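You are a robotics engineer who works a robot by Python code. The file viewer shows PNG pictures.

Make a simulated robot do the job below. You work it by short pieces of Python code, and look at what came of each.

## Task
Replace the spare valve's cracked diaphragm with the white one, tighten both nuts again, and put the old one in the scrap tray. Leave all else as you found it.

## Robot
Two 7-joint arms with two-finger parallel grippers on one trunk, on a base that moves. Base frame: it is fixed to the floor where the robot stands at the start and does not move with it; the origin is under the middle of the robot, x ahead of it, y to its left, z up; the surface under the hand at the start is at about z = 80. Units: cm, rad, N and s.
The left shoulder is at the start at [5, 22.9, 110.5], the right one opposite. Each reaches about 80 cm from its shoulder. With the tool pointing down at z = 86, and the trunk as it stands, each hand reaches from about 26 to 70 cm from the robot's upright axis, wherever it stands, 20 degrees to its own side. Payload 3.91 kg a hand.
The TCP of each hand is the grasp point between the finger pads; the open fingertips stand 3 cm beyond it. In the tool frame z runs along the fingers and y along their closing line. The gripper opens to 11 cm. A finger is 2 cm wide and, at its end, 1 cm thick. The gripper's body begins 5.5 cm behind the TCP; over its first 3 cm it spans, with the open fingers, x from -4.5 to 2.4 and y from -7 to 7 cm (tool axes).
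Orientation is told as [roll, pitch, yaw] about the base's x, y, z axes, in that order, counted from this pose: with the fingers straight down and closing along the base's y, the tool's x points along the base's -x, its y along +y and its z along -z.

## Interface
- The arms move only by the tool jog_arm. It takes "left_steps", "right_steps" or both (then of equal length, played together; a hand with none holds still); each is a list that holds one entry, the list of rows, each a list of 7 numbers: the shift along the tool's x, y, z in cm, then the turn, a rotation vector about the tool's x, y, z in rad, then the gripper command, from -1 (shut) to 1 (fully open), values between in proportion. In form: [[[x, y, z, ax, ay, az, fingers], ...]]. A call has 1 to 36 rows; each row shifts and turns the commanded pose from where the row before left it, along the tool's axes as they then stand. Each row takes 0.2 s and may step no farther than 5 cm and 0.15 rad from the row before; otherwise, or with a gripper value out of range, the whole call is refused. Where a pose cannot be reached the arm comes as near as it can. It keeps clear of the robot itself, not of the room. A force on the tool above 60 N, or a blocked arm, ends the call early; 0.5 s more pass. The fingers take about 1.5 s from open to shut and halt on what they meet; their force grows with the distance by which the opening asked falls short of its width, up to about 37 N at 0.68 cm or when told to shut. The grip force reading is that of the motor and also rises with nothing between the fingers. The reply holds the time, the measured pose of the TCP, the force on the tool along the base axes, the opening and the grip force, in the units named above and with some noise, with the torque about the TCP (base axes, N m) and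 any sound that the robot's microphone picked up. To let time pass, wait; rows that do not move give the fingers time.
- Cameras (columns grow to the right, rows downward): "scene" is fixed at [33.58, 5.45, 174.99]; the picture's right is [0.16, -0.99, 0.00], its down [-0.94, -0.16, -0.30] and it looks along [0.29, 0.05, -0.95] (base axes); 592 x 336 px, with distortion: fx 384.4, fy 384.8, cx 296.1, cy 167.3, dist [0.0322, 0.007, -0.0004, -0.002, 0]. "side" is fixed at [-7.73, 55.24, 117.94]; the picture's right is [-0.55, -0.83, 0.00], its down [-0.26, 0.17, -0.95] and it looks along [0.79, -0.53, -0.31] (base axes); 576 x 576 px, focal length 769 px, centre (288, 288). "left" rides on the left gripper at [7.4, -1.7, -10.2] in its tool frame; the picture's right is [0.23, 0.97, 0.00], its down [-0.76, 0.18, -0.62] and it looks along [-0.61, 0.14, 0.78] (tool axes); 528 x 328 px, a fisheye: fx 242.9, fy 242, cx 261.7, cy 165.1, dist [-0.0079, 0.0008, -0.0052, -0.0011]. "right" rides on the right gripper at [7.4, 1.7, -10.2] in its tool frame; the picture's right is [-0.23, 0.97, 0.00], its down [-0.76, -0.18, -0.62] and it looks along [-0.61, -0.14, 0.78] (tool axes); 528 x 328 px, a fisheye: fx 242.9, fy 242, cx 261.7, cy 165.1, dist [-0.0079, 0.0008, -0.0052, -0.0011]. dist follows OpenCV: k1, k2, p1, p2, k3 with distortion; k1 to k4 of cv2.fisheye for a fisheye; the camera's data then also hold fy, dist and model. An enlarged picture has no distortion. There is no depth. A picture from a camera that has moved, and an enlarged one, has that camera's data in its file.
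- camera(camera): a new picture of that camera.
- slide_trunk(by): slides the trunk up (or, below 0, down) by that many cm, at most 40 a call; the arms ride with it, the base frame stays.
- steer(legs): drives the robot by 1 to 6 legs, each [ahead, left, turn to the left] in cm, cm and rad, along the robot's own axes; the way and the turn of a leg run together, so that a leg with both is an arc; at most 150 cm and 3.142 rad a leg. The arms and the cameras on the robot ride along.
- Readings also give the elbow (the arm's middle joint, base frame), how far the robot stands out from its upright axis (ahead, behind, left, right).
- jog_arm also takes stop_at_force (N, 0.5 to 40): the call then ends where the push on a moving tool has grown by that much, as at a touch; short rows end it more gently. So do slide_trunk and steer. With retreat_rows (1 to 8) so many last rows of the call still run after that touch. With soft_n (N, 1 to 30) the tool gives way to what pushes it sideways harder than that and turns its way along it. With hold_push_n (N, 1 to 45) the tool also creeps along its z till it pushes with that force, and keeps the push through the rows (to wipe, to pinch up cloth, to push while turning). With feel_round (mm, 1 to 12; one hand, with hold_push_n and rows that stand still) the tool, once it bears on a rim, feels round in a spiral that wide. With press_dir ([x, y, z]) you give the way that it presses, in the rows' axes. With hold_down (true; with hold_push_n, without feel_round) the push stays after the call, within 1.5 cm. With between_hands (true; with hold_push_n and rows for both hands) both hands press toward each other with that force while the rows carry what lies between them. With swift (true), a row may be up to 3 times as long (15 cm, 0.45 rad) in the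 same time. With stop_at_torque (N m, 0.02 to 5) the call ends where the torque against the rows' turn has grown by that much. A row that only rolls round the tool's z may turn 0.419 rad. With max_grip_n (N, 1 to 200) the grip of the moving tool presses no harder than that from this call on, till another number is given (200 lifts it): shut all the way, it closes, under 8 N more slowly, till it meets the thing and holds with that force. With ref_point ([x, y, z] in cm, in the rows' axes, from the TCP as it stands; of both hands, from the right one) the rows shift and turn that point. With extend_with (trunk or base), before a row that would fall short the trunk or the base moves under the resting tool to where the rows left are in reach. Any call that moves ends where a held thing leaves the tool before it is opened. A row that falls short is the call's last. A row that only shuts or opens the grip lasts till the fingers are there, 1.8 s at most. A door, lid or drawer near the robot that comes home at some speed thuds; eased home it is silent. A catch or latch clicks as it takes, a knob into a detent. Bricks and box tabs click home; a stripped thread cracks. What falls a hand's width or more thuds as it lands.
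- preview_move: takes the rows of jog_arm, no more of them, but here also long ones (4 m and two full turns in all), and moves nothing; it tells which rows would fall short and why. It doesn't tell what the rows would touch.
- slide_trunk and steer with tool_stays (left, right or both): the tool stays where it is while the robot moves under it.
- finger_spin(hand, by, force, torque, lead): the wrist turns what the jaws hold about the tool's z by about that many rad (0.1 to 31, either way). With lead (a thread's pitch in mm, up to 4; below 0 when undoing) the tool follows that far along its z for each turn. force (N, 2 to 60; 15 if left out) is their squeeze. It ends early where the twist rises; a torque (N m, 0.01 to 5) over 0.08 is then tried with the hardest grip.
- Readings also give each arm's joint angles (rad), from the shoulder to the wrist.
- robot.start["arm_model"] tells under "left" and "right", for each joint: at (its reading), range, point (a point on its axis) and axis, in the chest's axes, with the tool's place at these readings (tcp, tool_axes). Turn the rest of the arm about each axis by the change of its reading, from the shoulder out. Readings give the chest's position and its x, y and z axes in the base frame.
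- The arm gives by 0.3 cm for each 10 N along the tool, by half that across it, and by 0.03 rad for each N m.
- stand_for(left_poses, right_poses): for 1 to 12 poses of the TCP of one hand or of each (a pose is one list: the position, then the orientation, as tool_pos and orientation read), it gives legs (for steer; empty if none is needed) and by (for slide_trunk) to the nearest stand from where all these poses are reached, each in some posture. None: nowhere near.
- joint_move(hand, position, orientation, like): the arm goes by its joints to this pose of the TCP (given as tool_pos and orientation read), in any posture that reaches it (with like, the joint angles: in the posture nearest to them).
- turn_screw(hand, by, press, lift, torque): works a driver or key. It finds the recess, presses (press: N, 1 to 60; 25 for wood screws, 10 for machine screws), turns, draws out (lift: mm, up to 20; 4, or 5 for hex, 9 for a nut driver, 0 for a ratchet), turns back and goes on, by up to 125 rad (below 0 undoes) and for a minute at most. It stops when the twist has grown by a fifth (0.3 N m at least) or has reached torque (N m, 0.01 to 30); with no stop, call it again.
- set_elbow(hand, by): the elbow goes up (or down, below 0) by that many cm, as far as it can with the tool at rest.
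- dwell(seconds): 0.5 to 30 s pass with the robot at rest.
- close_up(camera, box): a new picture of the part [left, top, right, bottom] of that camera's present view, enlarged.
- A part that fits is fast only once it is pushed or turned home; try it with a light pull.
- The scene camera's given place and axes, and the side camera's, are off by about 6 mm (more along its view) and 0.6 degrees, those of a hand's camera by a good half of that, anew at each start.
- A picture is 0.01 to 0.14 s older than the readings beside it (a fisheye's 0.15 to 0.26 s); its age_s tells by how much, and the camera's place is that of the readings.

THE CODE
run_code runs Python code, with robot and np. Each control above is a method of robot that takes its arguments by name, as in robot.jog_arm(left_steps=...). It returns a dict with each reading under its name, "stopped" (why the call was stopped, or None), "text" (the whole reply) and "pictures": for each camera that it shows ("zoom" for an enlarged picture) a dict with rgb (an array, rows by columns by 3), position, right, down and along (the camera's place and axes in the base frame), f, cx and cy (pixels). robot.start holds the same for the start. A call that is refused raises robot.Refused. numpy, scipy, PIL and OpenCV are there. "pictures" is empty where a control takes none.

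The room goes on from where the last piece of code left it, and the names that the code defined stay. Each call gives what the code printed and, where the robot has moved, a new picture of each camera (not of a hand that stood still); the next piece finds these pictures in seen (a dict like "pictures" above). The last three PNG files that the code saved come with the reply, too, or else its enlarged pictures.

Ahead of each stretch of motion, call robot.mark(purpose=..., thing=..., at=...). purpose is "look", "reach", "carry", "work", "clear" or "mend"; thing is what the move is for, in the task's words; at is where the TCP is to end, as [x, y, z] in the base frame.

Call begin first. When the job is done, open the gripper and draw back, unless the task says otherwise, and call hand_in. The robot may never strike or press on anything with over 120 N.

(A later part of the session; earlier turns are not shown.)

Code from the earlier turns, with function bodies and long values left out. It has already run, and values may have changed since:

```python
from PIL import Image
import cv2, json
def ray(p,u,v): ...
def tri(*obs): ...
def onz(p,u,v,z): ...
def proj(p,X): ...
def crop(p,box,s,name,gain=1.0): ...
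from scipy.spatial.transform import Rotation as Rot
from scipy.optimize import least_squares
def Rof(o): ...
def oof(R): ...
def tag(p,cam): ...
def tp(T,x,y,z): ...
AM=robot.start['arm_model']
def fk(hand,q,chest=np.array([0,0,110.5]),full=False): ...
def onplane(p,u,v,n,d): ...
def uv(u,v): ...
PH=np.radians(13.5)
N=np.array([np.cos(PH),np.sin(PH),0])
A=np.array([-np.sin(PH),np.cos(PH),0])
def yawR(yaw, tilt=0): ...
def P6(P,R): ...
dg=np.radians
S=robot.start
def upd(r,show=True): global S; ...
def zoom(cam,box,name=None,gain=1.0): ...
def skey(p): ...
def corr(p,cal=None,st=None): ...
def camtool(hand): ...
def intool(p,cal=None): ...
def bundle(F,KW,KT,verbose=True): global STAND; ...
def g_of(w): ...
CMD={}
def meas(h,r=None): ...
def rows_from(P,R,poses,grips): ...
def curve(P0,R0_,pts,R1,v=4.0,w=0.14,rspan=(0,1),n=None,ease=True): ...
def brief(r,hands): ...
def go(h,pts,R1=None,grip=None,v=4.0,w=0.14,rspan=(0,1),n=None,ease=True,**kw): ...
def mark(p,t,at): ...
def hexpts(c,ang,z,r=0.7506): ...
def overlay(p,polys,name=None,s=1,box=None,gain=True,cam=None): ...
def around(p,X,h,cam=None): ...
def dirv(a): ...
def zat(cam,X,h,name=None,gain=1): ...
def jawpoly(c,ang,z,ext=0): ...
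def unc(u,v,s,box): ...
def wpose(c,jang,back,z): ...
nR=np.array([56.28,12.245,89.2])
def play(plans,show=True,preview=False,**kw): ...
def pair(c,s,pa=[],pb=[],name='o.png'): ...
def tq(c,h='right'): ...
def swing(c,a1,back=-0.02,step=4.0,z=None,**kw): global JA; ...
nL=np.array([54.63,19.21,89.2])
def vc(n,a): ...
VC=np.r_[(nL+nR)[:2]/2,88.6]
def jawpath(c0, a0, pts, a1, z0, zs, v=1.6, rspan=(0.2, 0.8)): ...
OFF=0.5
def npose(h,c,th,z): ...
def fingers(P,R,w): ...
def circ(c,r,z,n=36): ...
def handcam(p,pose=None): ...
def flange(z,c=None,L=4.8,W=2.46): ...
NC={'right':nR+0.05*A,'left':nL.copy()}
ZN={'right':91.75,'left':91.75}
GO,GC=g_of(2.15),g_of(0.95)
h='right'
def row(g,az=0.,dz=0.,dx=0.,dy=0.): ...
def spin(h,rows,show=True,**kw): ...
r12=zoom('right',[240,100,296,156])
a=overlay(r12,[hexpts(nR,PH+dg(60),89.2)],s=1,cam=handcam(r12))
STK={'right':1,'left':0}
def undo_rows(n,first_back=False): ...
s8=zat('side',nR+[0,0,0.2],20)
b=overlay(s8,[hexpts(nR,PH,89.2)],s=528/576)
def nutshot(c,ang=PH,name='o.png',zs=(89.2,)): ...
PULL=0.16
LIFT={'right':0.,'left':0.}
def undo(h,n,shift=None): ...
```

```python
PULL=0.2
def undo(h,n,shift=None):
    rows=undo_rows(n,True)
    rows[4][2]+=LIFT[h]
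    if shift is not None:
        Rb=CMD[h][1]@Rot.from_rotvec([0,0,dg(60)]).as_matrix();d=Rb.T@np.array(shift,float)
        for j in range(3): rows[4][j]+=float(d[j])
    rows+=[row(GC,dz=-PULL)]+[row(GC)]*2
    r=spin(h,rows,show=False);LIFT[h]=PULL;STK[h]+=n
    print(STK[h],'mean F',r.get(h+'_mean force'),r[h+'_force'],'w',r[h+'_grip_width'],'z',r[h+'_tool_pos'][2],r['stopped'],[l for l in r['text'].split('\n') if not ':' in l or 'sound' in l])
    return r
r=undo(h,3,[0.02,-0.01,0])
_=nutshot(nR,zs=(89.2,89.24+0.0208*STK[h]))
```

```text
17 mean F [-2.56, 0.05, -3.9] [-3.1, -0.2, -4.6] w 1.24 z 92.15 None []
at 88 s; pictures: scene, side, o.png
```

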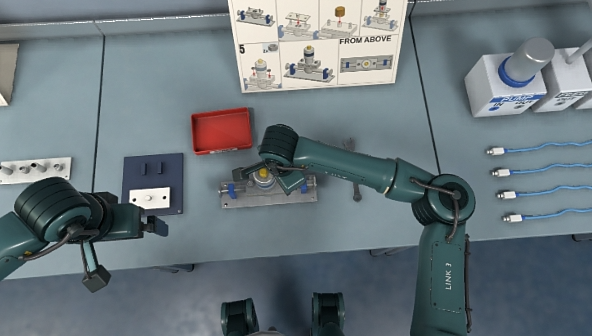

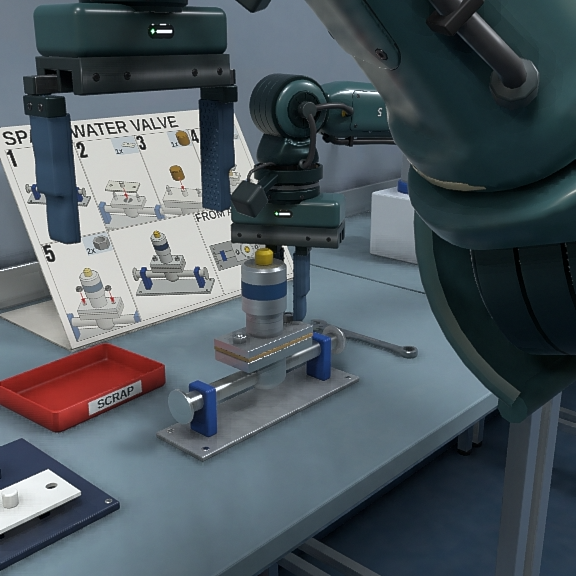

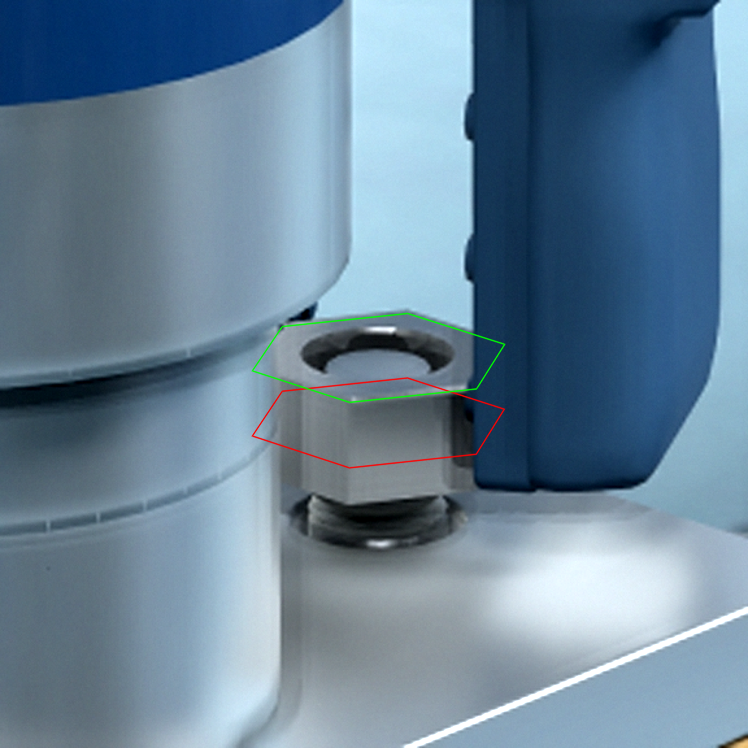

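```python
for k in range(4):
    r=undo(h,3 if STK[h]<22 else 2)
    if r[h+'_mean force'][2]>-1.5 or r['stopped']: break
_=nutshot(nR,zs=(89.2,89.24+0.0208*STK[h]))
```

```text
20 mean F [0.25, 0.26, -4.92] [-0.5, 0.3, -6.4] w 1.24 z 92.15 None []
23 mean F [1.19, -2.83, -0.84] [1.0, -3.1, -0.9] w 1.24 z 92.32 None []
at 106 s; pictures: scene, side, o.png
```

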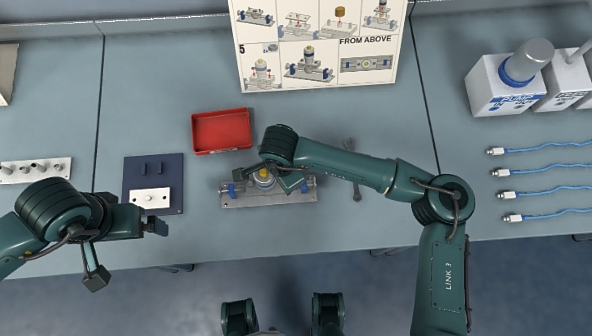

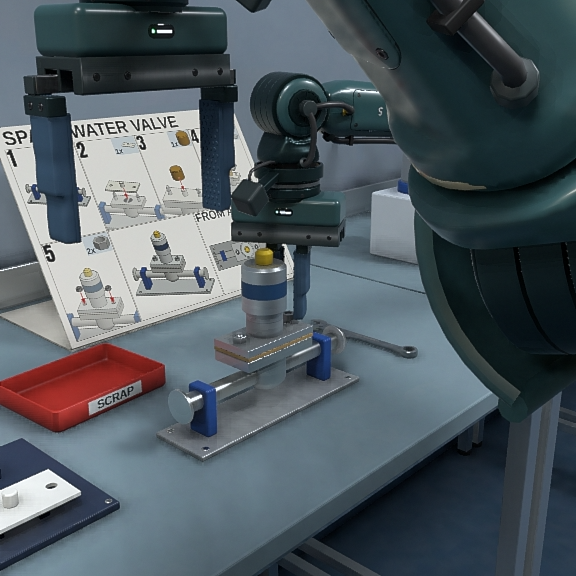

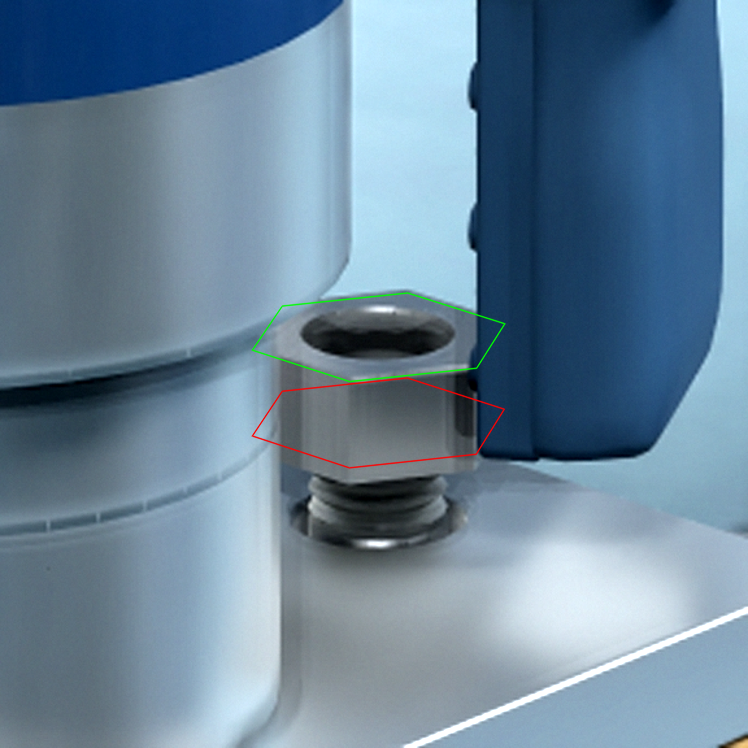

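```python
def gray(p): return cv2.cvtColor(p['rgb'],cv2.COLOR_RGB2GRAY).astype(np.float32)
REF={}
def setref(h,c,z):
    s=zat('side',c+[0,0,0.3],20);u,v=proj(corr(s),np.r_[c[:2],z]);u,v=int(u),int(v)
    REF[h]=dict(c=c,z=z,u=u,v=v,T=gray(s)[v-30:v+40,u-62:u+62],k=proj(corr(s),np.r_[c[:2],z+1])[1]-proj(corr(s),np.r_[c[:2],z])[1])
def nutz(h):
    q=REF[h];s=zat('side',q['c']+[0,0,0.3],20);G=gray(s)[:,q['u']-72:q['u']+72]
    m=cv2.matchTemplate(G,q['T'],cv2.TM_CCOEFF_NORMED);_,sc,_,(x,y)=cv2.minMaxLoc(m)
    return q['z']+(y+30-q['v'])/q['k'],x-10,sc
setref(h,nR,89.24+0.0208*23)
PULL=0.24
for k in range(5):
    r=undo(h,2)
    z,dx,sc=nutz(h);ex=z-(89.24+0.0208*STK[h]);print('  nut z',round(z,3),'excess',round(ex,3),dx,round(sc,2))
    if abs(ex)>0.035 or r['stopped']: break
_=nutshot(nR,zs=(89.2,89.24+0.0208*STK[h]))
```

```text
25 mean F [-0.24, -0.24, -0.11] [0.0, -0.8, -0.2] w 1.24 z 92.36 None []
  nut z 89.937 excess 0.177 -2 0.81
at 112 s; pictures: scene, side, o.png
```

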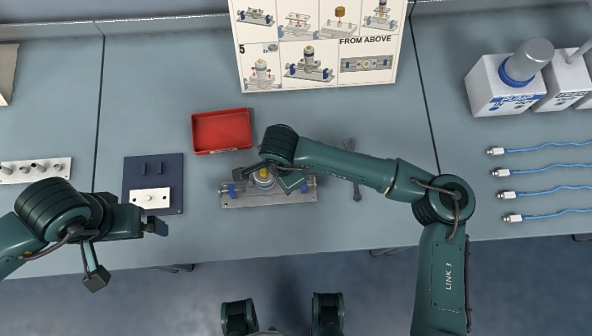

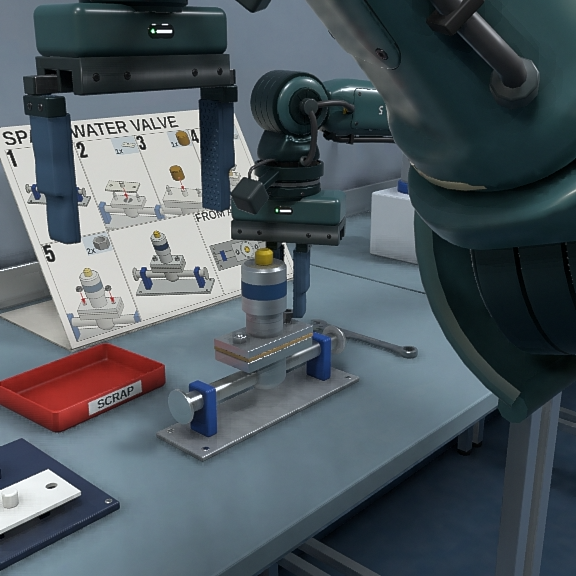

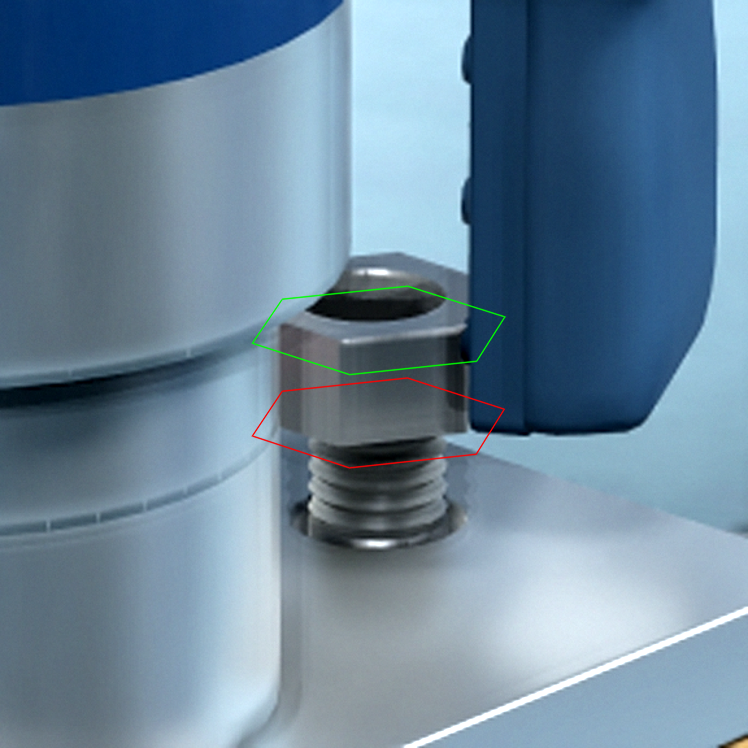

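```python
OFFPOSE={'right':(CMD['right'][0].copy(),CMD['right'][1].copy(),np.array(S['right_tool_pos']))}
P,R=CMD['right'];print(P,S['right_tool_pos'])
spotR=vc(-9,-10)
Pd=spotR-R@[OFF,0,0];Pd[2]=83.5
pre=[(P+[0,0,0.35],R),(P+[0,0,0.75],R)]
poses=pre+curve(*pre[-1],[P+[0,0,1.0]-2*A,vc(-4,-9)+[0,0,94],Pd+[0,0,9],Pd],R,v=3.2)
for Pq,Rq in poses:
    d=Pq-VC;cq=Pq+Rq@[7.4,1.7,-7.3]-VC;print(round(d@N,1),round(d@A,1),round(Pq[2],1),' cam',round(cq@N,1),round(cq@A,1),round(cq[2]+88.6,1))
mark('carry','right nut to the bench',Pd-[0,0,0.5])
play({'right':(poses,None)})
r=play({'right':([(Pd-[0,0,d],R) for d in(0.2,0.35,0.5,0.65,0.8)],None)},stop_at_force=2.5)
r13=zoom('right',[225,90,295,160],'r13.png',2)
```

```text
[56.58 11.89 92.47] [56.5, 11.97, 92.36]
0.2 -4.0 92.8  cam -2.0 3.3 100.1
0.2 -4.0 93.2  cam -2.0 3.3 100.5
-0.1 -5.4 93.4  cam -2.3 1.8 100.7
-2.1 -7.6 93.8  cam -4.3 -0.4 101.1
-4.7 -9.1 93.7  cam -6.9 -1.8 101.0
-7.3 -10.0 92.6  cam -9.5 -2.7 99.9
-8.3 -10.3 89.8  cam -10.5 -3.0 97.1
-8.7 -10.4 86.8  cam -10.9 -3.1 94.1
-8.7 -10.4 84.6  cam -11.0 -3.2 91.9
-8.8 -10.4 83.5  cam -11.0 -3.2 90.8
t 114.6 stopped None
 right pos [49.28  3.62 83.58] ori(deg) [  0.17  -0.11 -46.7 ] F [0.5, -0.3, 0.7] T [-0.03, 0.03, 0.0] w 1.24 gf 18.2 | cmd err [-0.1   0.08  0.08]
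t 116.0 stopped stopped in row 5 (right hand): the force on the tool changed by as much as was asked; the commanded pose now lies on the row's line, as far along as the tool got
 right pos [49.27  3.69 83.04] ori(deg) [  0.17  -0.11 -46.7 ] F [0.7, -0.1, 0.4] T [0.0, 0.01, 0.0] w 1.24 gf 17.8 | cmd err [-0.11  0.15  0.04]
at 116 s; pictures: scene, right, side, r13.png
```

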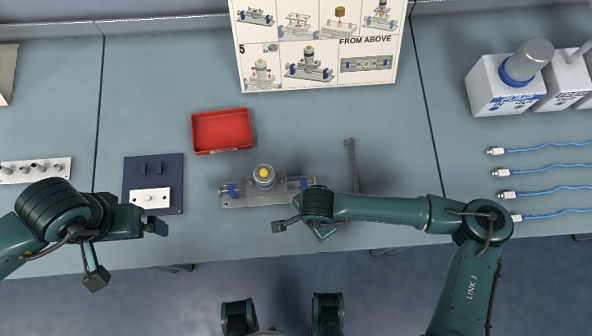

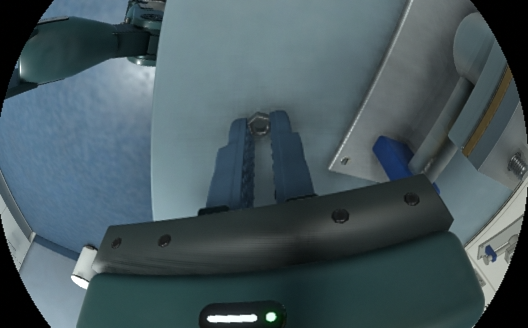

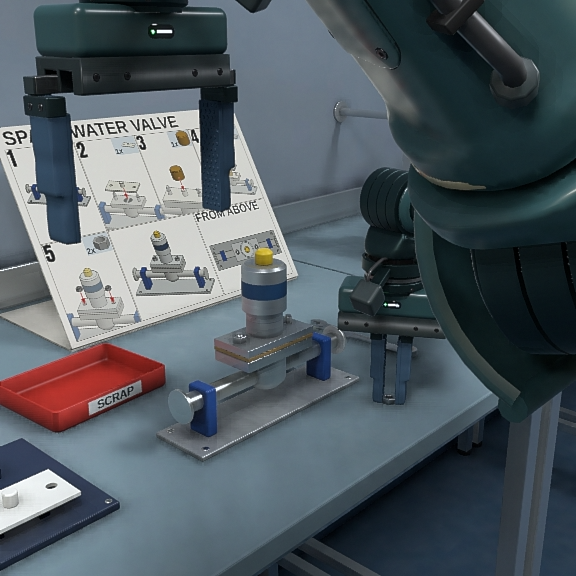

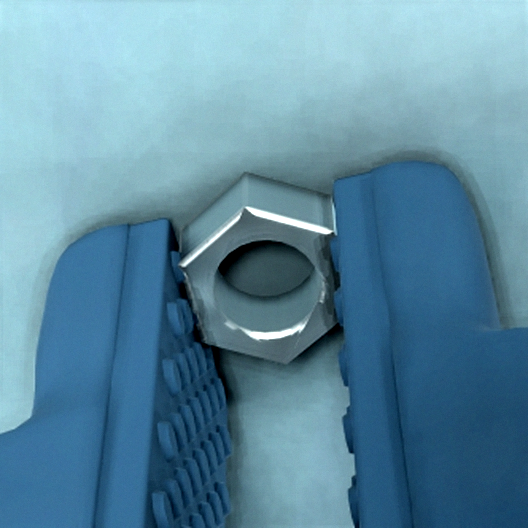

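```python
c=intool(r13);print('nut in tool',onz(c,268,290,2.38))
NUTREF={'right':onz(c,268,290,2.38)}
P,R=CMD['right'];NUTPOSE={'right':(P.copy(),R.copy(),np.array(S['right_tool_pos']))}
mark('clear','right nut',P+[0,0,3])
play({'right':([(P,R)],g_of(2.6))})
CMD['left']=(np.array([38.15,35.43,109.2]),yawR(0.234))
Pw_=vc(-6,-18)+[0,0,97]
pr=curve(P,R,[P+[0,0,8],Pw_],yawR(PH-dg(90)),v=2.5,rspan=(0.25,1))
P1,R1=npose('left',nL+0.3*A,dg(-6),93.0)
pl=curve(*CMD['left'],[P1+8*A-2*N+[0,0,8],P1+2*A+[0,0,2],P1],R1,v=3.2,rspan=(0,0.75))
for Pq,Rq in pl:
    d=Pq-VC;cq=Pq+Rq@[7.4,-1.7,-7.3]-VC;print(round(d@N,1),round(d@A,1),round(Pq[2],1),' cam',round(cq@N,1),round(cq@A,1),round(cq[2]+88.6,1))
print(len(pr),len(pl))
play({'right':(pr,None),'left':(pl,g_of(2.3))},preview=True)
```

```text
nut in tool [0.44 0.02 2.38]
t 116.7 stopped None
 right pos [49.27  3.69 83.03] ori(deg) [  0.17  -0.11 -46.7 ] F [-0.1, -0.2, -0.4] T [0.02, 0.01, 0.02] w 2.62 gf 0.1 | cmd err [-0.11  0.15  0.03]
-11.7 22.6 108.7  cam -18.9 20.4 116.0
-10.5 21.4 107.8  cam -17.5 18.3 115.1
-9.4 20.2 106.9  cam -15.9 16.2 114.2
-8.3 19.0 106.0  cam -14.2 14.2 113.3
-7.2 17.8 105.0  cam -12.4 12.2 112.3
-6.1 16.5 104.1  cam -10.6 10.4 111.4
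-5.1 15.3 103.1  cam -8.7 8.6 110.4
-4.0 14.1 102.1  cam -6.8 7.0 109.4
-3.1 12.8 101.1  cam -4.8 5.4 108.4
-2.1 11.6 100.0  cam -2.9 4.0 107.3
-1.3 10.3 98.9  cam -1.2 2.7 106.2
-0.7 8.8 97.4  cam 0.2 1.2 104.7
-0.2 6.7 95.3  cam 0.7 -0.8 102.6
0.0 5.1 93.7  cam 0.9 -2.4 101.0
0.1 4.4 93.0  cam 1.0 -3.2 100.3
9 15
15 rows: left hand would fall short: row 11, 12, 13, 14, 15 (row 11: joint 1, 2 at its end (1 is at the shoulder); short by 1.8 cm and 0.122 rad; another posture of the arm reaches the last pose; with extend_with the robot looks for a place from which the rows are in reach)
at 117 s; pictures: scene, right, side
```

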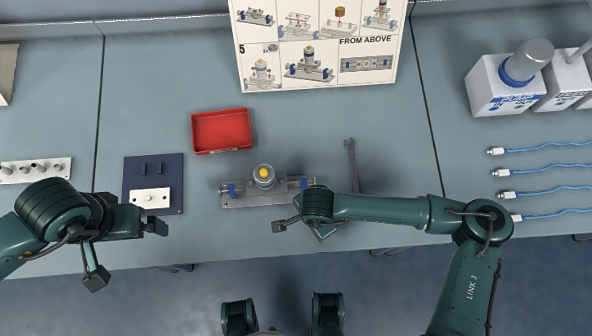

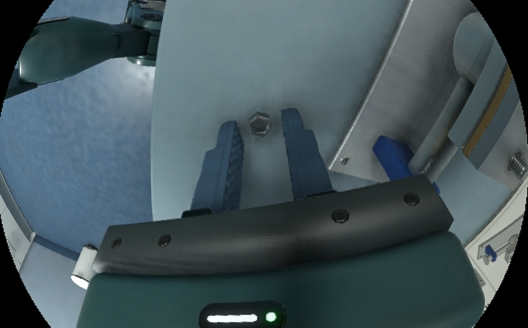

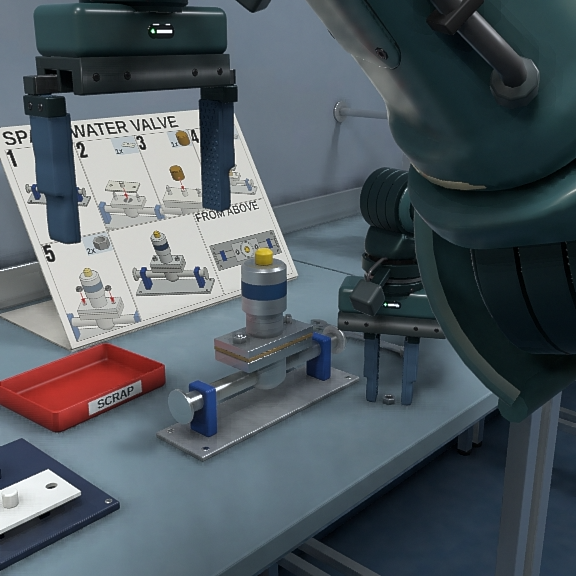

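```python
CH=np.array([10.33,4.47,110.5]);RC=Rot.from_euler('z',0.2358).as_matrix()
def fkw(h,q,full=False):
    P,R,pts=fk(h,q,np.zeros(3),True);out=(CH+RC@P,RC@R,(RC@pts.T).T+CH)
    return out if full else out[:2]
for h_ in('left','right'): print(fkw(h_,S[h_+'_joint angles'])[0],S[h_+'_tool_pos'])
def ik(h,P,R,q0,ez=None):
    lo,hi=np.array(AM[h]['range']).T
    def f(q):
        p,r,pts=fkw(h,q,True)
        return np.r_[p-P,20*Rot.from_matrix(r@R.T).as_rotvec(),0.02*(q-q0),0 if ez is None else 0.2*(pts[3][2]-ez)]
    s=least_squares(f,np.clip(q0,lo+1e-3,hi-1e-3),bounds=(lo,hi));return s.x,np.linalg.norm(s.fun[:6])
qL=np.array(S['left_joint angles'])
Ppre=vc(-3,14)+[0,0,103]
rng=np.random.default_rng(0);lo,hi=np.array(AM['left']['range']).T
sols=[]
for ez in(110,118,125):
    for i in range(25):
        q,er=ik('left',Ppre,R1,rng.uniform(lo,hi),ez)
        if er<0.05 and abs(fkw('left',q,True)[2][3][2]-ez)<1 and not any(np.abs(q-s).max()<0.2 for s in sols): sols.append(q)
for q in sols:
    tr=np.array([fkw('left',qL+(q-qL)*t)[0] for t in np.linspace(0,1,21)]);tilt=max(np.degrees(np.arccos(-fkw('left',qL+(q-qL)*t)[1][2,2])) for t in np.linspace(0,1,21))
    print(q,'elbow',fkw('left',q,True)[2][3],'len %.0f zmin %.0f tilt %.0f'%(np.linalg.norm(np.diff(tr,axis=0),axis=1).sum(),tr[:,2].min(),tilt),'nut err %.2f'%ik('left',P1,R1,q)[1])
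```

```text
[ 38.17  35.46 109.4 ] [38.15, 35.45, 109.18]
[49.37  3.65 83.19] [49.27, 3.69, 83.03]
code52:21: RuntimeWarning: invalid value encountered in arccos
  tr=np.array([fkw('left',qL+(q-qL)*t)[0] for t in np.linspace(0,1,21)]);tilt=max(np.degrees(np.arccos(-fkw('left',qL+(q-qL)*t)[1][2,2])) for t in np.linspace(0,1,21))
[ 1.52  0.61 -1.13  1.8  -1.52  1.98 -0.49] elbow [ 31.75  49.92 110.  ] len 45 zmin 100 tilt 26 nut err 0.00
[ 1.52  0.61 -1.13  1.8   1.62 -1.98  2.66] elbow [ 31.75  49.93 110.  ] len 88 zmin 102 tilt 109 nut err 0.00
[ 1.87  0.67 -1.58  1.8  -1.3   1.69 -0.53] elbow [ 29.4   50.84 118.  ] len 42 zmin 101 tilt 33 nut err 0.00
[ 1.87  0.67 -1.58  1.8   1.84 -1.69  2.61] elbow [ 29.4   50.85 118.  ] len 80 zmin 103 tilt 108 nut err 0.00
[ 2.18  0.62 -1.99  1.8  -1.1   1.44 -0.63] elbow [ 27.39  49.04 125.  ] len 41 zmin 102 tilt 42 nut err 0.00
[ 2.18  0.62 -1.98  1.8   2.04 -1.44  2.51] elbow [ 27.39  49.05 125.  ] len 75 zmin 103 tilt 108 nut err 0.00
[-0.96  2.52  1.16  1.8   2.04 -1.44  2.51] elbow [ 27.39  49.04 125.  ] len 67 zmin 103 tilt 80 nut err 6.20
[-0.96  2.52  1.16  1.8  -1.1   1.44 -0.63] elbow [ 27.39  49.04 125.  ] len 15 zmin 103 tilt 2 nut err 6.20
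at 117 s; pictures: none, as the robot has not moved
```

```python
res=[]
for n_ in(-8,-3,1):
  for a_ in(10,14,18):
    for z_ in(100,104,108):
      for ez in(110,114,118):
        Pq=vc(n_,a_)+[0,0,z_];q,er=ik('left',Pq,R1,np.array([1.7,0.64,-1.35,1.8,-1.4,1.8,-0.5]),ez)
        if er>0.05: continue
        tr=np.array([fkw('left',qL+(q-qL)*t)[0] for t in np.linspace(0,1,15)])
        L=np.linalg.norm(np.diff(tr,axis=0),axis=1).sum()
        res.append((L+np.linalg.norm(Pq-P1),L,n_,a_,z_,ez,tr[:,2].min(),q))
res.sort(key=lambda x:x[0])
for x in res[:6]: print(np.round(x[:7],1),x[7])
q=res[0][7]
for t in np.linspace(0,1,11):
    p,r_,pts=fkw('left',qL+(q-qL)*t,True);d=p-VC;print(round(d@N,1),round(d@A,1),round(p[2],1),'elbow',pts[3],'tilt',round(np.degrees(np.arccos(min(1,-r_[2,2])))))
```

```text
[ 52.   37.6  -8.   14.  100.  118.   99.9] [ 1.89  0.75 -1.66  2.03 -1.3   1.59 -0.4 ]
[ 52.4  35.1  -8.   18.  100.  118.   99.8] [ 1.94  0.87 -1.71  2.06 -1.3   1.59 -0.5 ]
[ 53.   40.9  -8.   10.  100.  118.  100. ] [ 1.86  0.62 -1.62  1.98 -1.31  1.59 -0.32]
[ 53.2  38.8  -8.   14.  100.  114.   99.6] [ 1.71  0.74 -1.44  2.03 -1.38  1.73 -0.37]
[ 53.4  36.1  -8.   18.  100.  114.   99.5] [ 1.72  0.87 -1.46  2.06 -1.37  1.73 -0.47]
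[ 53.8  34.5  -8.   18.  104.  118.  102.8] [ 1.92  0.86 -1.56  2.01 -1.24  1.72 -0.5 ]
-12.2 23.2 109.4 elbow [ 12.31  50.55 131.63] tilt 0
-12.3 29.1 110.1 elbow [  6.87  52.85 128.78] tilt 6
-12.9 33.2 109.2 elbow [  3.15  54.83 124.47] tilt 13
-13.1 34.9 107.1 elbow [  1.58  56.49 119.44] tilt 19
-12.5 34.3 104.6 elbow [  2.28  57.77 114.52] tilt 25
-11.3 31.7 102.4 elbow [  5.05  58.6  110.52] tilt 30
-10.0 27.6 101.1 elbow [  9.4   58.88 108.1 ] tilt 31
-9.1 22.9 100.4 elbow [ 14.61  58.48 107.69] tilt 29
-8.6 18.6 100.1 elbow [ 19.86  57.29 109.39] tilt 23
-8.4 15.4 100.0 elbow [ 24.38  55.25 112.98] tilt 13
-8.0 14.0 100.0 elbow [ 27.52  52.32 118.  ] tilt 0
at 117 s; pictures: none, as the robot has not moved
```

```python
mark('clear','right nut',Pw_)
play({'right':(pr,None)})
Pq=vc(-8,14)+[0,0,100];q,er=ik('left',Pq,R1,np.array([1.89,0.75,-1.66,2.03,-1.3,1.59,-0.4]),119)
mark('reach','left nut',npose('left',nL,dg(-6),91.75)[0])
r=upd(robot.joint_move(hand='left',position=[float(x) for x in Pq],orientation=[float(x) for x in oof(R1)],like=[float(x) for x in q]))
CMD['left']=(Pq,R1)
```

```text
t 118.9 stopped None
 right pos [53.67 -3.07 96.98] ori(deg) [  0.06   0.23 -76.72] F [0.9, -0.7, 0.3] T [0.02, 0.0, 0.0] w 2.62 gf 0.0 | cmd err [-0.15  0.11 -0.02]
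t: 123.4
left_tool_pos: [44.43, 27.5, 99.98]
left_orientation: [0.001, 0.001, 1.706]
left_force: [-0.2, 0.0, 0.0]
left_torque: [0.04, -0.02, 0.03]
left_grip_width: 11.01
left_grip_force: 0.0
left_joint angles: [1.892, 0.749, -1.655, 2.028, -1.299, 1.588, -0.401]
left_elbow: [27.43, 52.38, 117.92]
right_tool_pos: [53.68, -3.08, 96.96]
right_orientation: [0.002, 0.0, -1.339]
right_force: [-0.7, 0.2, 0.6]
right_torque: [0.0, 0.01, 0.03]
right_grip_width: 2.62
right_grip_force: 0.0
right_joint angles: [1.571, 0.817, -1.384, 2.0, -1.494, 1.74, -0.379]
right_elbow: [47.49, -31.99, 110.81]
trunk travel left (down, up): [-32.3, 18.0]
robot x, y, heading: [9.96, 4.59, 0.236]
stands out: [46.1, 29.5, 48.6, 50.5]
chest position: [10.34, 4.45, 110.38]
chest axes: [[0.9723, 0.2336, -0.0001], [-0.2336, 0.9723, 0.0001], [0.0001, -0.0001, 1.0]]
at 123 s; pictures: scene, right, left, side
```

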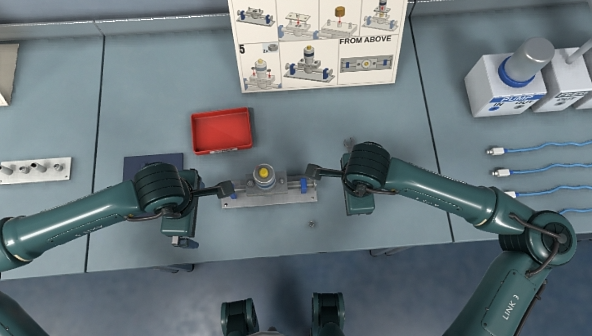

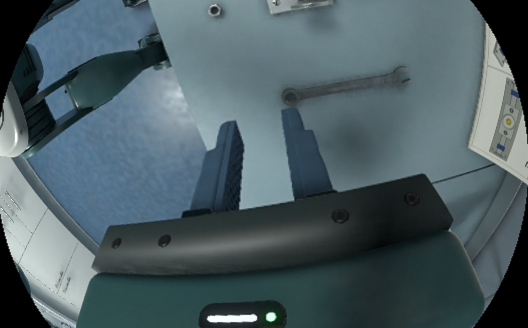

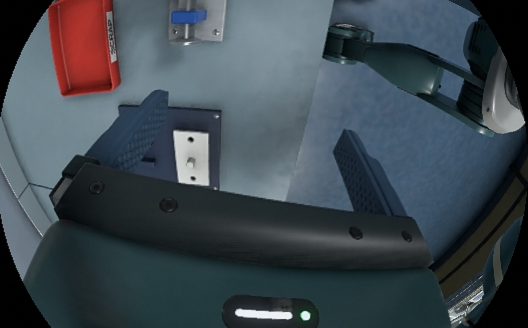

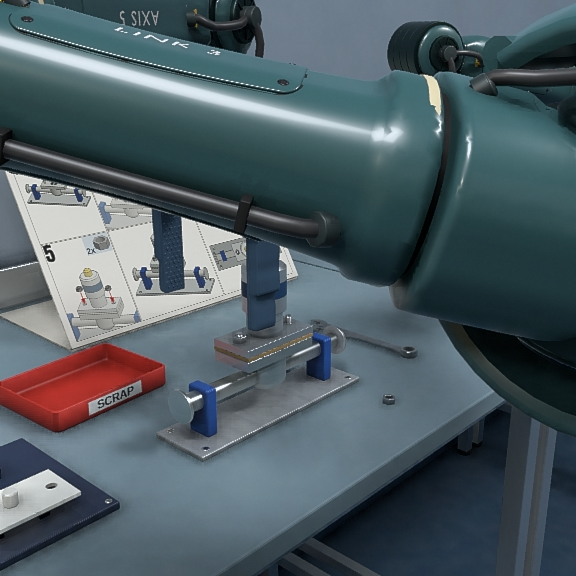

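```python
pts=[P1+5*A-2*N+[0,0,4],P1+1.5*A+[0,0,1.5],P1]
go('left',pts,R1,g_of(2.3),v=2.4,preview=True)
go('left',pts,R1,g_of(2.3),v=2.4,show='full')
s9=zat('side',nL+[0,0,1],40)
a=overlay(s9,fingers(*CMD['left'],2.3)+[hexpts(nL,PH+dg(24),89.24)],s=1.2)
l7=zoom('left',[200,0,370,170])
b=overlay(l7,[circ(VC,2.0,95.9),circ(VC,0.62,97.38),circ(nR,0.28,89.54),flange(88.6)],s=1.2*576/528,cam=handcam(l7))
n=min(len(a),len(b));Image.fromarray(np.hstack([a[:n],b[:n]])).save('o.png')
```

```text
8 rows: every row is in reach
t: 125.3
left_tool_pos: [54.46, 20.02, 93.01]
left_orientation: [0.003, 0.0, 1.706]
left_force: [0.1, -0.4, -0.9]
left_torque: [0.03, -0.03, 0.0]
left_grip_width: 2.31
left_grip_force: 0.1
left_joint angles: [1.737, 0.361, -1.733, 1.597, -1.414, 1.466, -0.459]
left_elbow: [36.09, 43.42, 114.98]
right_tool_pos: [53.67, -3.06, 96.98]
right_orientation: [0.002, 0.0, -1.339]
right_force: [0.5, -0.3, -0.2]
right_torque: [0.0, 0.02, 0.0]
right_grip_width: 2.62
right_grip_force: 0.1
right_joint angles: [1.574, 0.817, -1.382, 2.0, -1.491, 1.742, -0.379]
right_elbow: [47.34, -31.9, 110.82]
left joints allow a turn about the tool's z of: [2.443, -3.491]
trunk travel left (down, up): [-32.3, 18.0]
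robot x, y, heading: [9.96, 4.59, 0.236]
stands out: [52.4, 29.5, 38.2, 50.5]
chest position: [10.31, 4.43, 110.23]
chest axes: [[0.9723, 0.2336, 0.0], [-0.2336, 0.9723, 0.0], [0.0, 0.0, 1.0]]
at 125 s; pictures: scene, left, side, o.png
```

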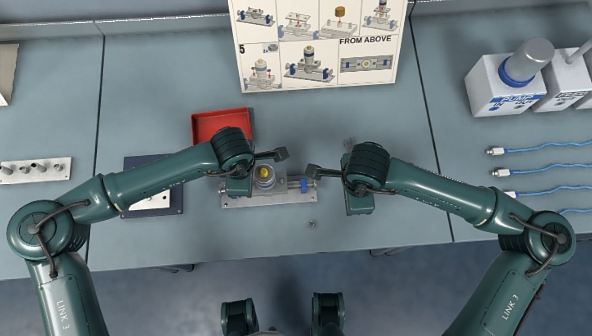

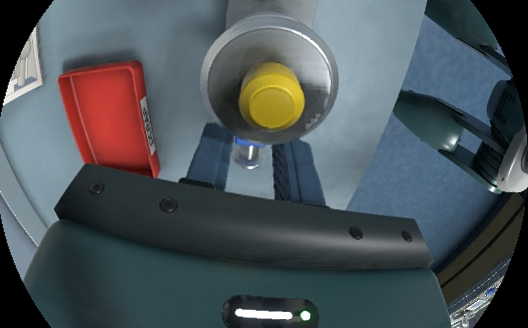

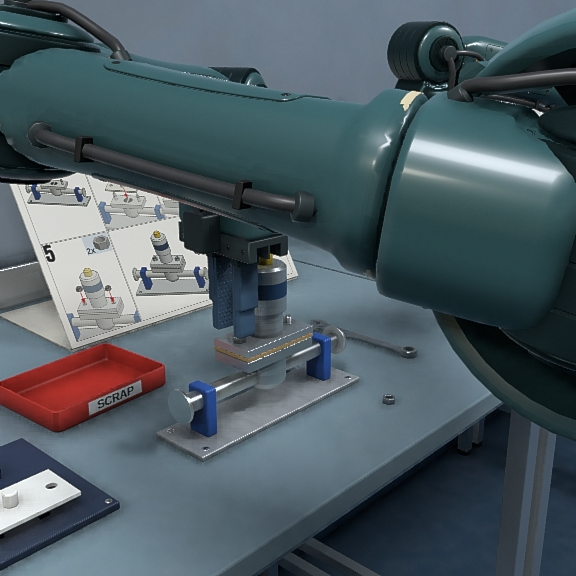

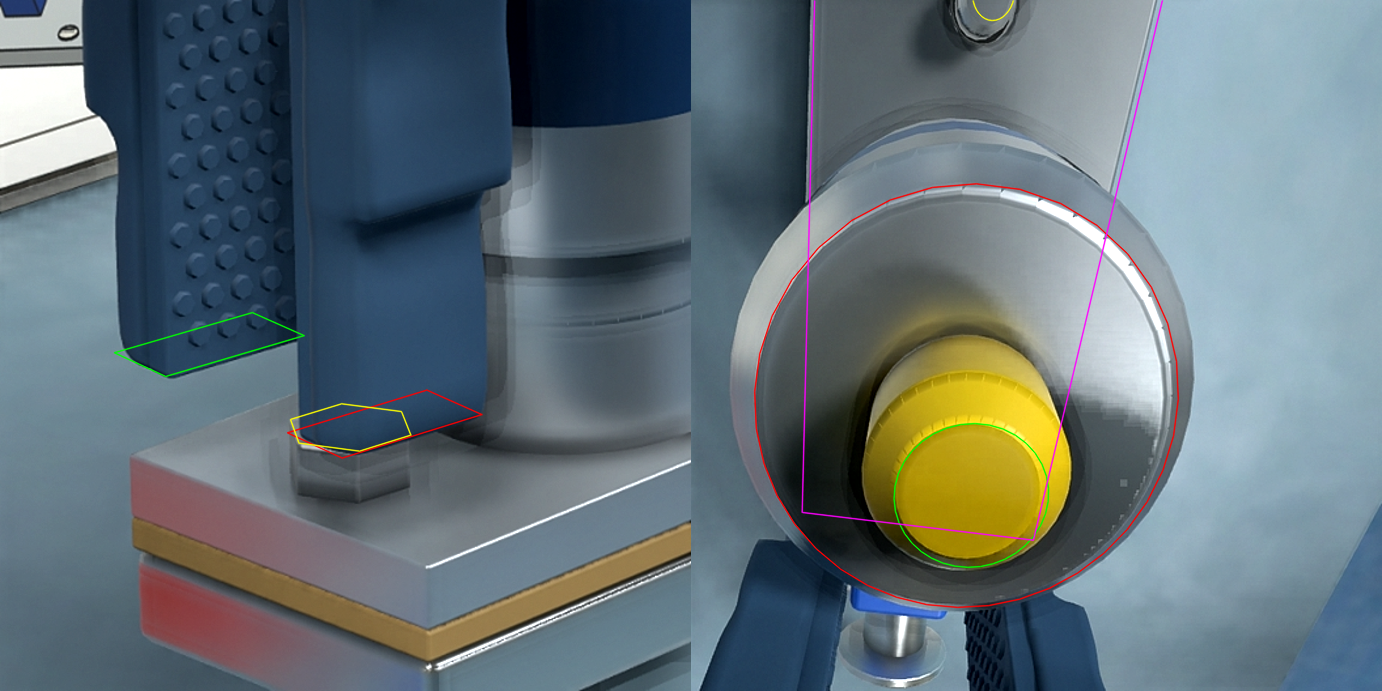

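```python
h='left';NC[h]=nL+0.02*N
poses=[npose(h,NC[h]+0.15*A,dg(-6),92.5),npose(h,NC[h],dg(-6),92.0),npose(h,NC[h],dg(-6),ZN[h])]
r=play({h:(poses,None)},stop_at_force=4)
if not r['stopped']:
    mark('work','unscrew the left nut',poses[-1][0])
    r=spin(h,[row(GC)]+[row(GC,-dg(18))]*2+[row(GC)]*3);STK[h]=1
    sa=zat('side',nL+[0,0,0.6],30)
    a=overlay(sa,fingers(*CMD['left'],1.3)+[hexpts(nL,PH,89.26)],s=1.1)
    r=spin(h,[row(GO)]+[row(GO,dg(20))]*3+[row(GO)]*3)
    sb=zat('side',nL+[0,0,0.6],30)
    b=overlay(sb,fingers(*CMD['left'],2.15),s=1.1)
    Image.fromarray(np.hstack([a,b])).save('o.png')
```

```text
t 126.4 stopped None
 left pos [54.68 19.7  91.74] ori(deg) [ 0.17  0.   97.75] F [0.0, 0.3, 0.4] T [0.02, 0.0, 0.01] w 2.31 gf 0.0 | cmd err [ 0.1  -0.01 -0.01]
t 128.1 stopped None
 left pos [54.24 19.59 91.7 ] ori(deg) [  0.11   0.06 133.56] F [2.4, 0.0, 0.1] T [-0.03, -0.04, 0.02] w 1.23 gf 17.6 | cmd err [-0.07  0.01 -0.05]
['left_mean force: [1.87, -0.59, 0.43]', 'right_mean force: [0.38, 0.07, 0.18]']
t 129.9 stopped None
 left pos [54.83 19.62 91.75] ori(deg) [ 0.11  0.06 73.63] F [-0.2, -0.1, -0.6] T [0.01, 0.0, -0.03] w 2.18 gf 0.1 | cmd err [ 0.04 -0.07  0.  ]
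['left_mean force: [0.3, -0.01, 0.0]', 'right_mean force: [-0.27, 0.03, 0.13]']
at 130 s; pictures: scene, left, side, o.png
```

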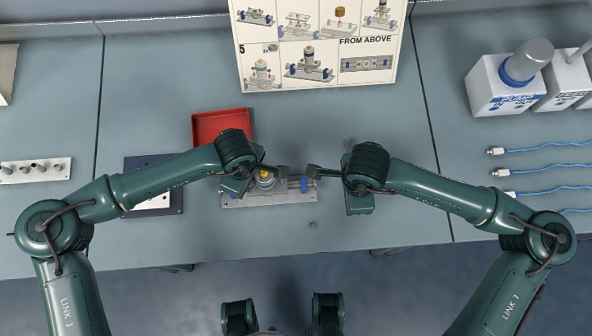

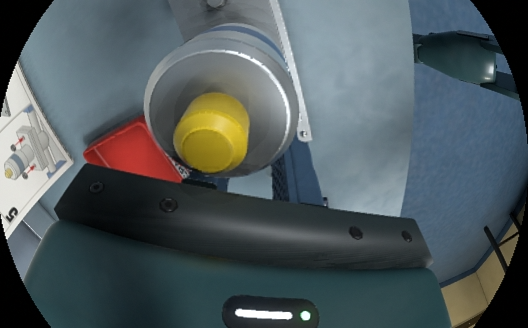

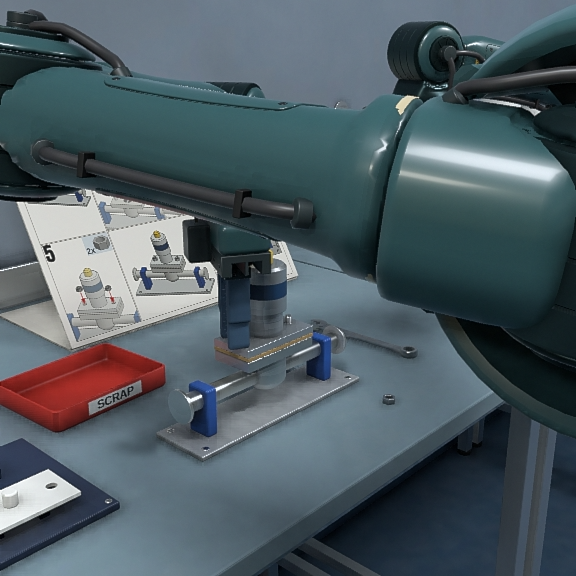

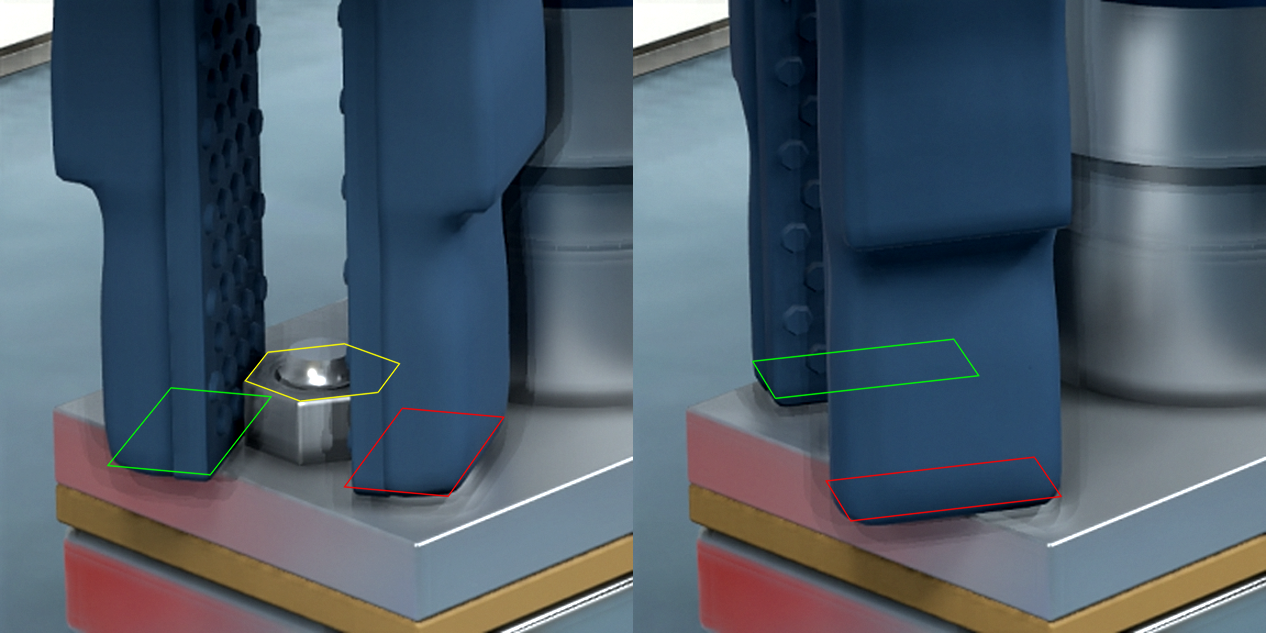

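```python
rows=undo_rows(3);rows=[row(GO,dz=-0.04)]+rows
r=spin(h,rows+[row(GC)]);STK[h]+=3
for k in range(2):
    r=spin(h,undo_rows(3,True)+[row(GC)]);STK[h]+=3
    if r['stopped'] or np.linalg.norm(r[h+'_force'])>12: break
print(STK)
_=nutshot(nL,zs=(89.2,89.24+0.0208*STK[h]))
```

```text
t 136.9 stopped None
 left pos [54.24 19.64 91.81] ori(deg) [  0.    -0.23 133.33] F [-2.2, 1.7, 0.0] T [0.01, 0.04, -0.01] w 1.24 gf 18.0 | cmd err [-0.07  0.06 -0.02]
['left_mean force: [-3.04, 2.93, 0.77]', 'right_mean force: [-0.23, -0.33, -0.02]']
t 145.3 stopped None
 left pos [54.24 19.61 91.88] ori(deg) [  0.11   0.17 133.38] F [0.2, -0.9, 0.6] T [-0.02, 0.01, 0.04] w 1.24 gf 18.2 | cmd err [-0.07  0.03 -0.01]
['left_mean force: [-0.65, 0.38, -0.23]', 'right_mean force: [-0.11, 0.2, -0.13]']
t 153.8 stopped None
 left pos [54.22 19.62 91.9 ] ori(deg) [ -0.06  -0.23 133.33] F [-0.6, 1.8, -0.7] T [0.04, 0.02, 0.05] w 1.24 gf 18.6 | cmd err [-0.09  0.04 -0.06]
['left_mean force: [-1.26, 0.82, 0.35]', 'right_mean force: [-0.02, 0.09, 0.45]']
{'right': 25, 'left': 10}
at 154 s; pictures: scene, left, side, o.png
```

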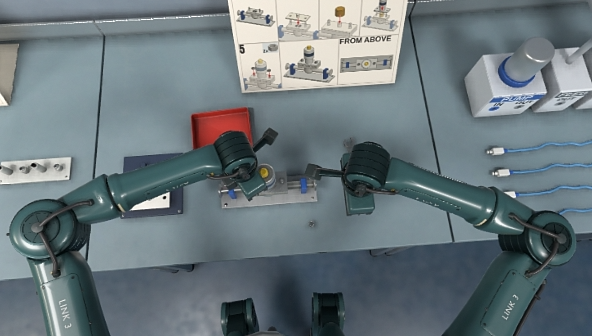

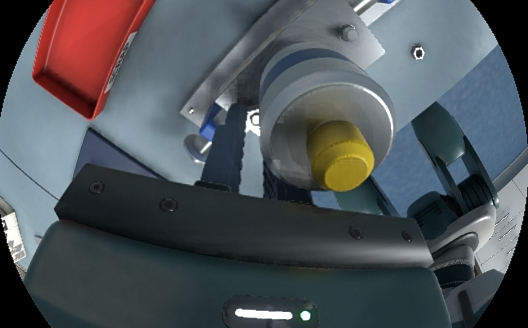

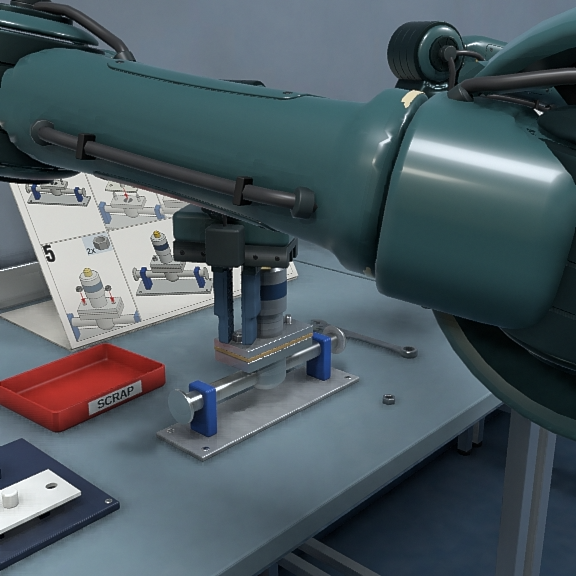

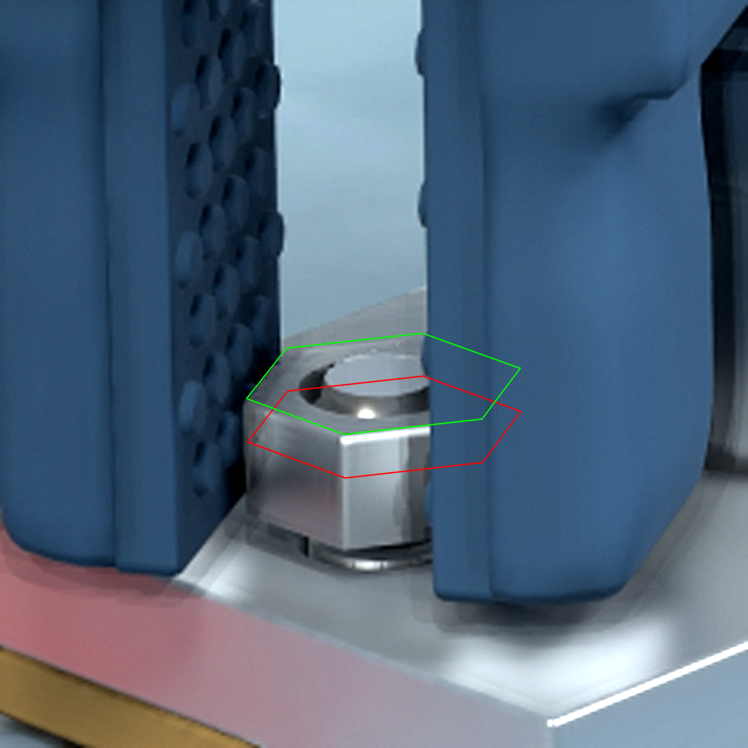

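```python
for k in range(4):
    r=spin(h,undo_rows(3,True)+[row(GC)]);STK[h]+=3
    if r['stopped'] or np.linalg.norm(r[h+'_force'])>12: break
print(STK)
_=nutshot(nL,zs=(89.2,89.22+0.0208*STK[h]))
setref(h,nL,89.22+0.0208*STK[h])
```

```text
t 162.1 stopped None
 left pos [54.35 19.47 92.  ] ori(deg) [ -0.17  -0.23 133.33] F [-0.1, 0.3, -0.7] T [0.01, -0.02, -0.01] w 1.24 gf 17.5 | cmd err [ 0.04 -0.11 -0.02]
['left_mean force: [0.0, 1.1, 0.48]', 'right_mean force: [-0.2, -0.16, -0.07]']
t 170.5 stopped None
 left pos [54.36 19.47 92.05] ori(deg) [ -0.06  -0.11 133.33] F [0.6, 1.3, 0.6] T [0.03, 0.01, 0.02] w 1.24 gf 17.6 | cmd err [ 0.05 -0.11 -0.03]
['left_mean force: [-0.72, 1.29, -0.17]', 'right_mean force: [0.66, 0.13, -0.11]']
t 178.9 stopped None
 left pos [54.26 19.48 92.19] ori(deg) [ -0.06  -0.29 133.44] F [-2.4, 1.0, 0.6] T [0.03, 0.0, 0.01] w 1.24 gf 17.9 | cmd err [-0.05 -0.1   0.05]
['left_mean force: [-1.49, 0.97, 0.08]', 'right_mean force: [-0.11, -0.18, 0.1]']
t 187.8 stopped None
 left pos [54.37 19.55 92.3 ] ori(deg) [ -0.06  -0.11 133.44] F [-1.5, -0.2, 2.9] T [-0.01, -0.04, -0.04] w 1.24 gf 17.7 | cmd err [ 0.06 -0.03  0.09]
['left_mean force: [-1.53, -0.04, 1.26]', 'right_mean force: [0.0, 0.09, -0.18]']
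{'right': 25, 'left': 22}
at 188 s; pictures: scene, left, side, o.png
```

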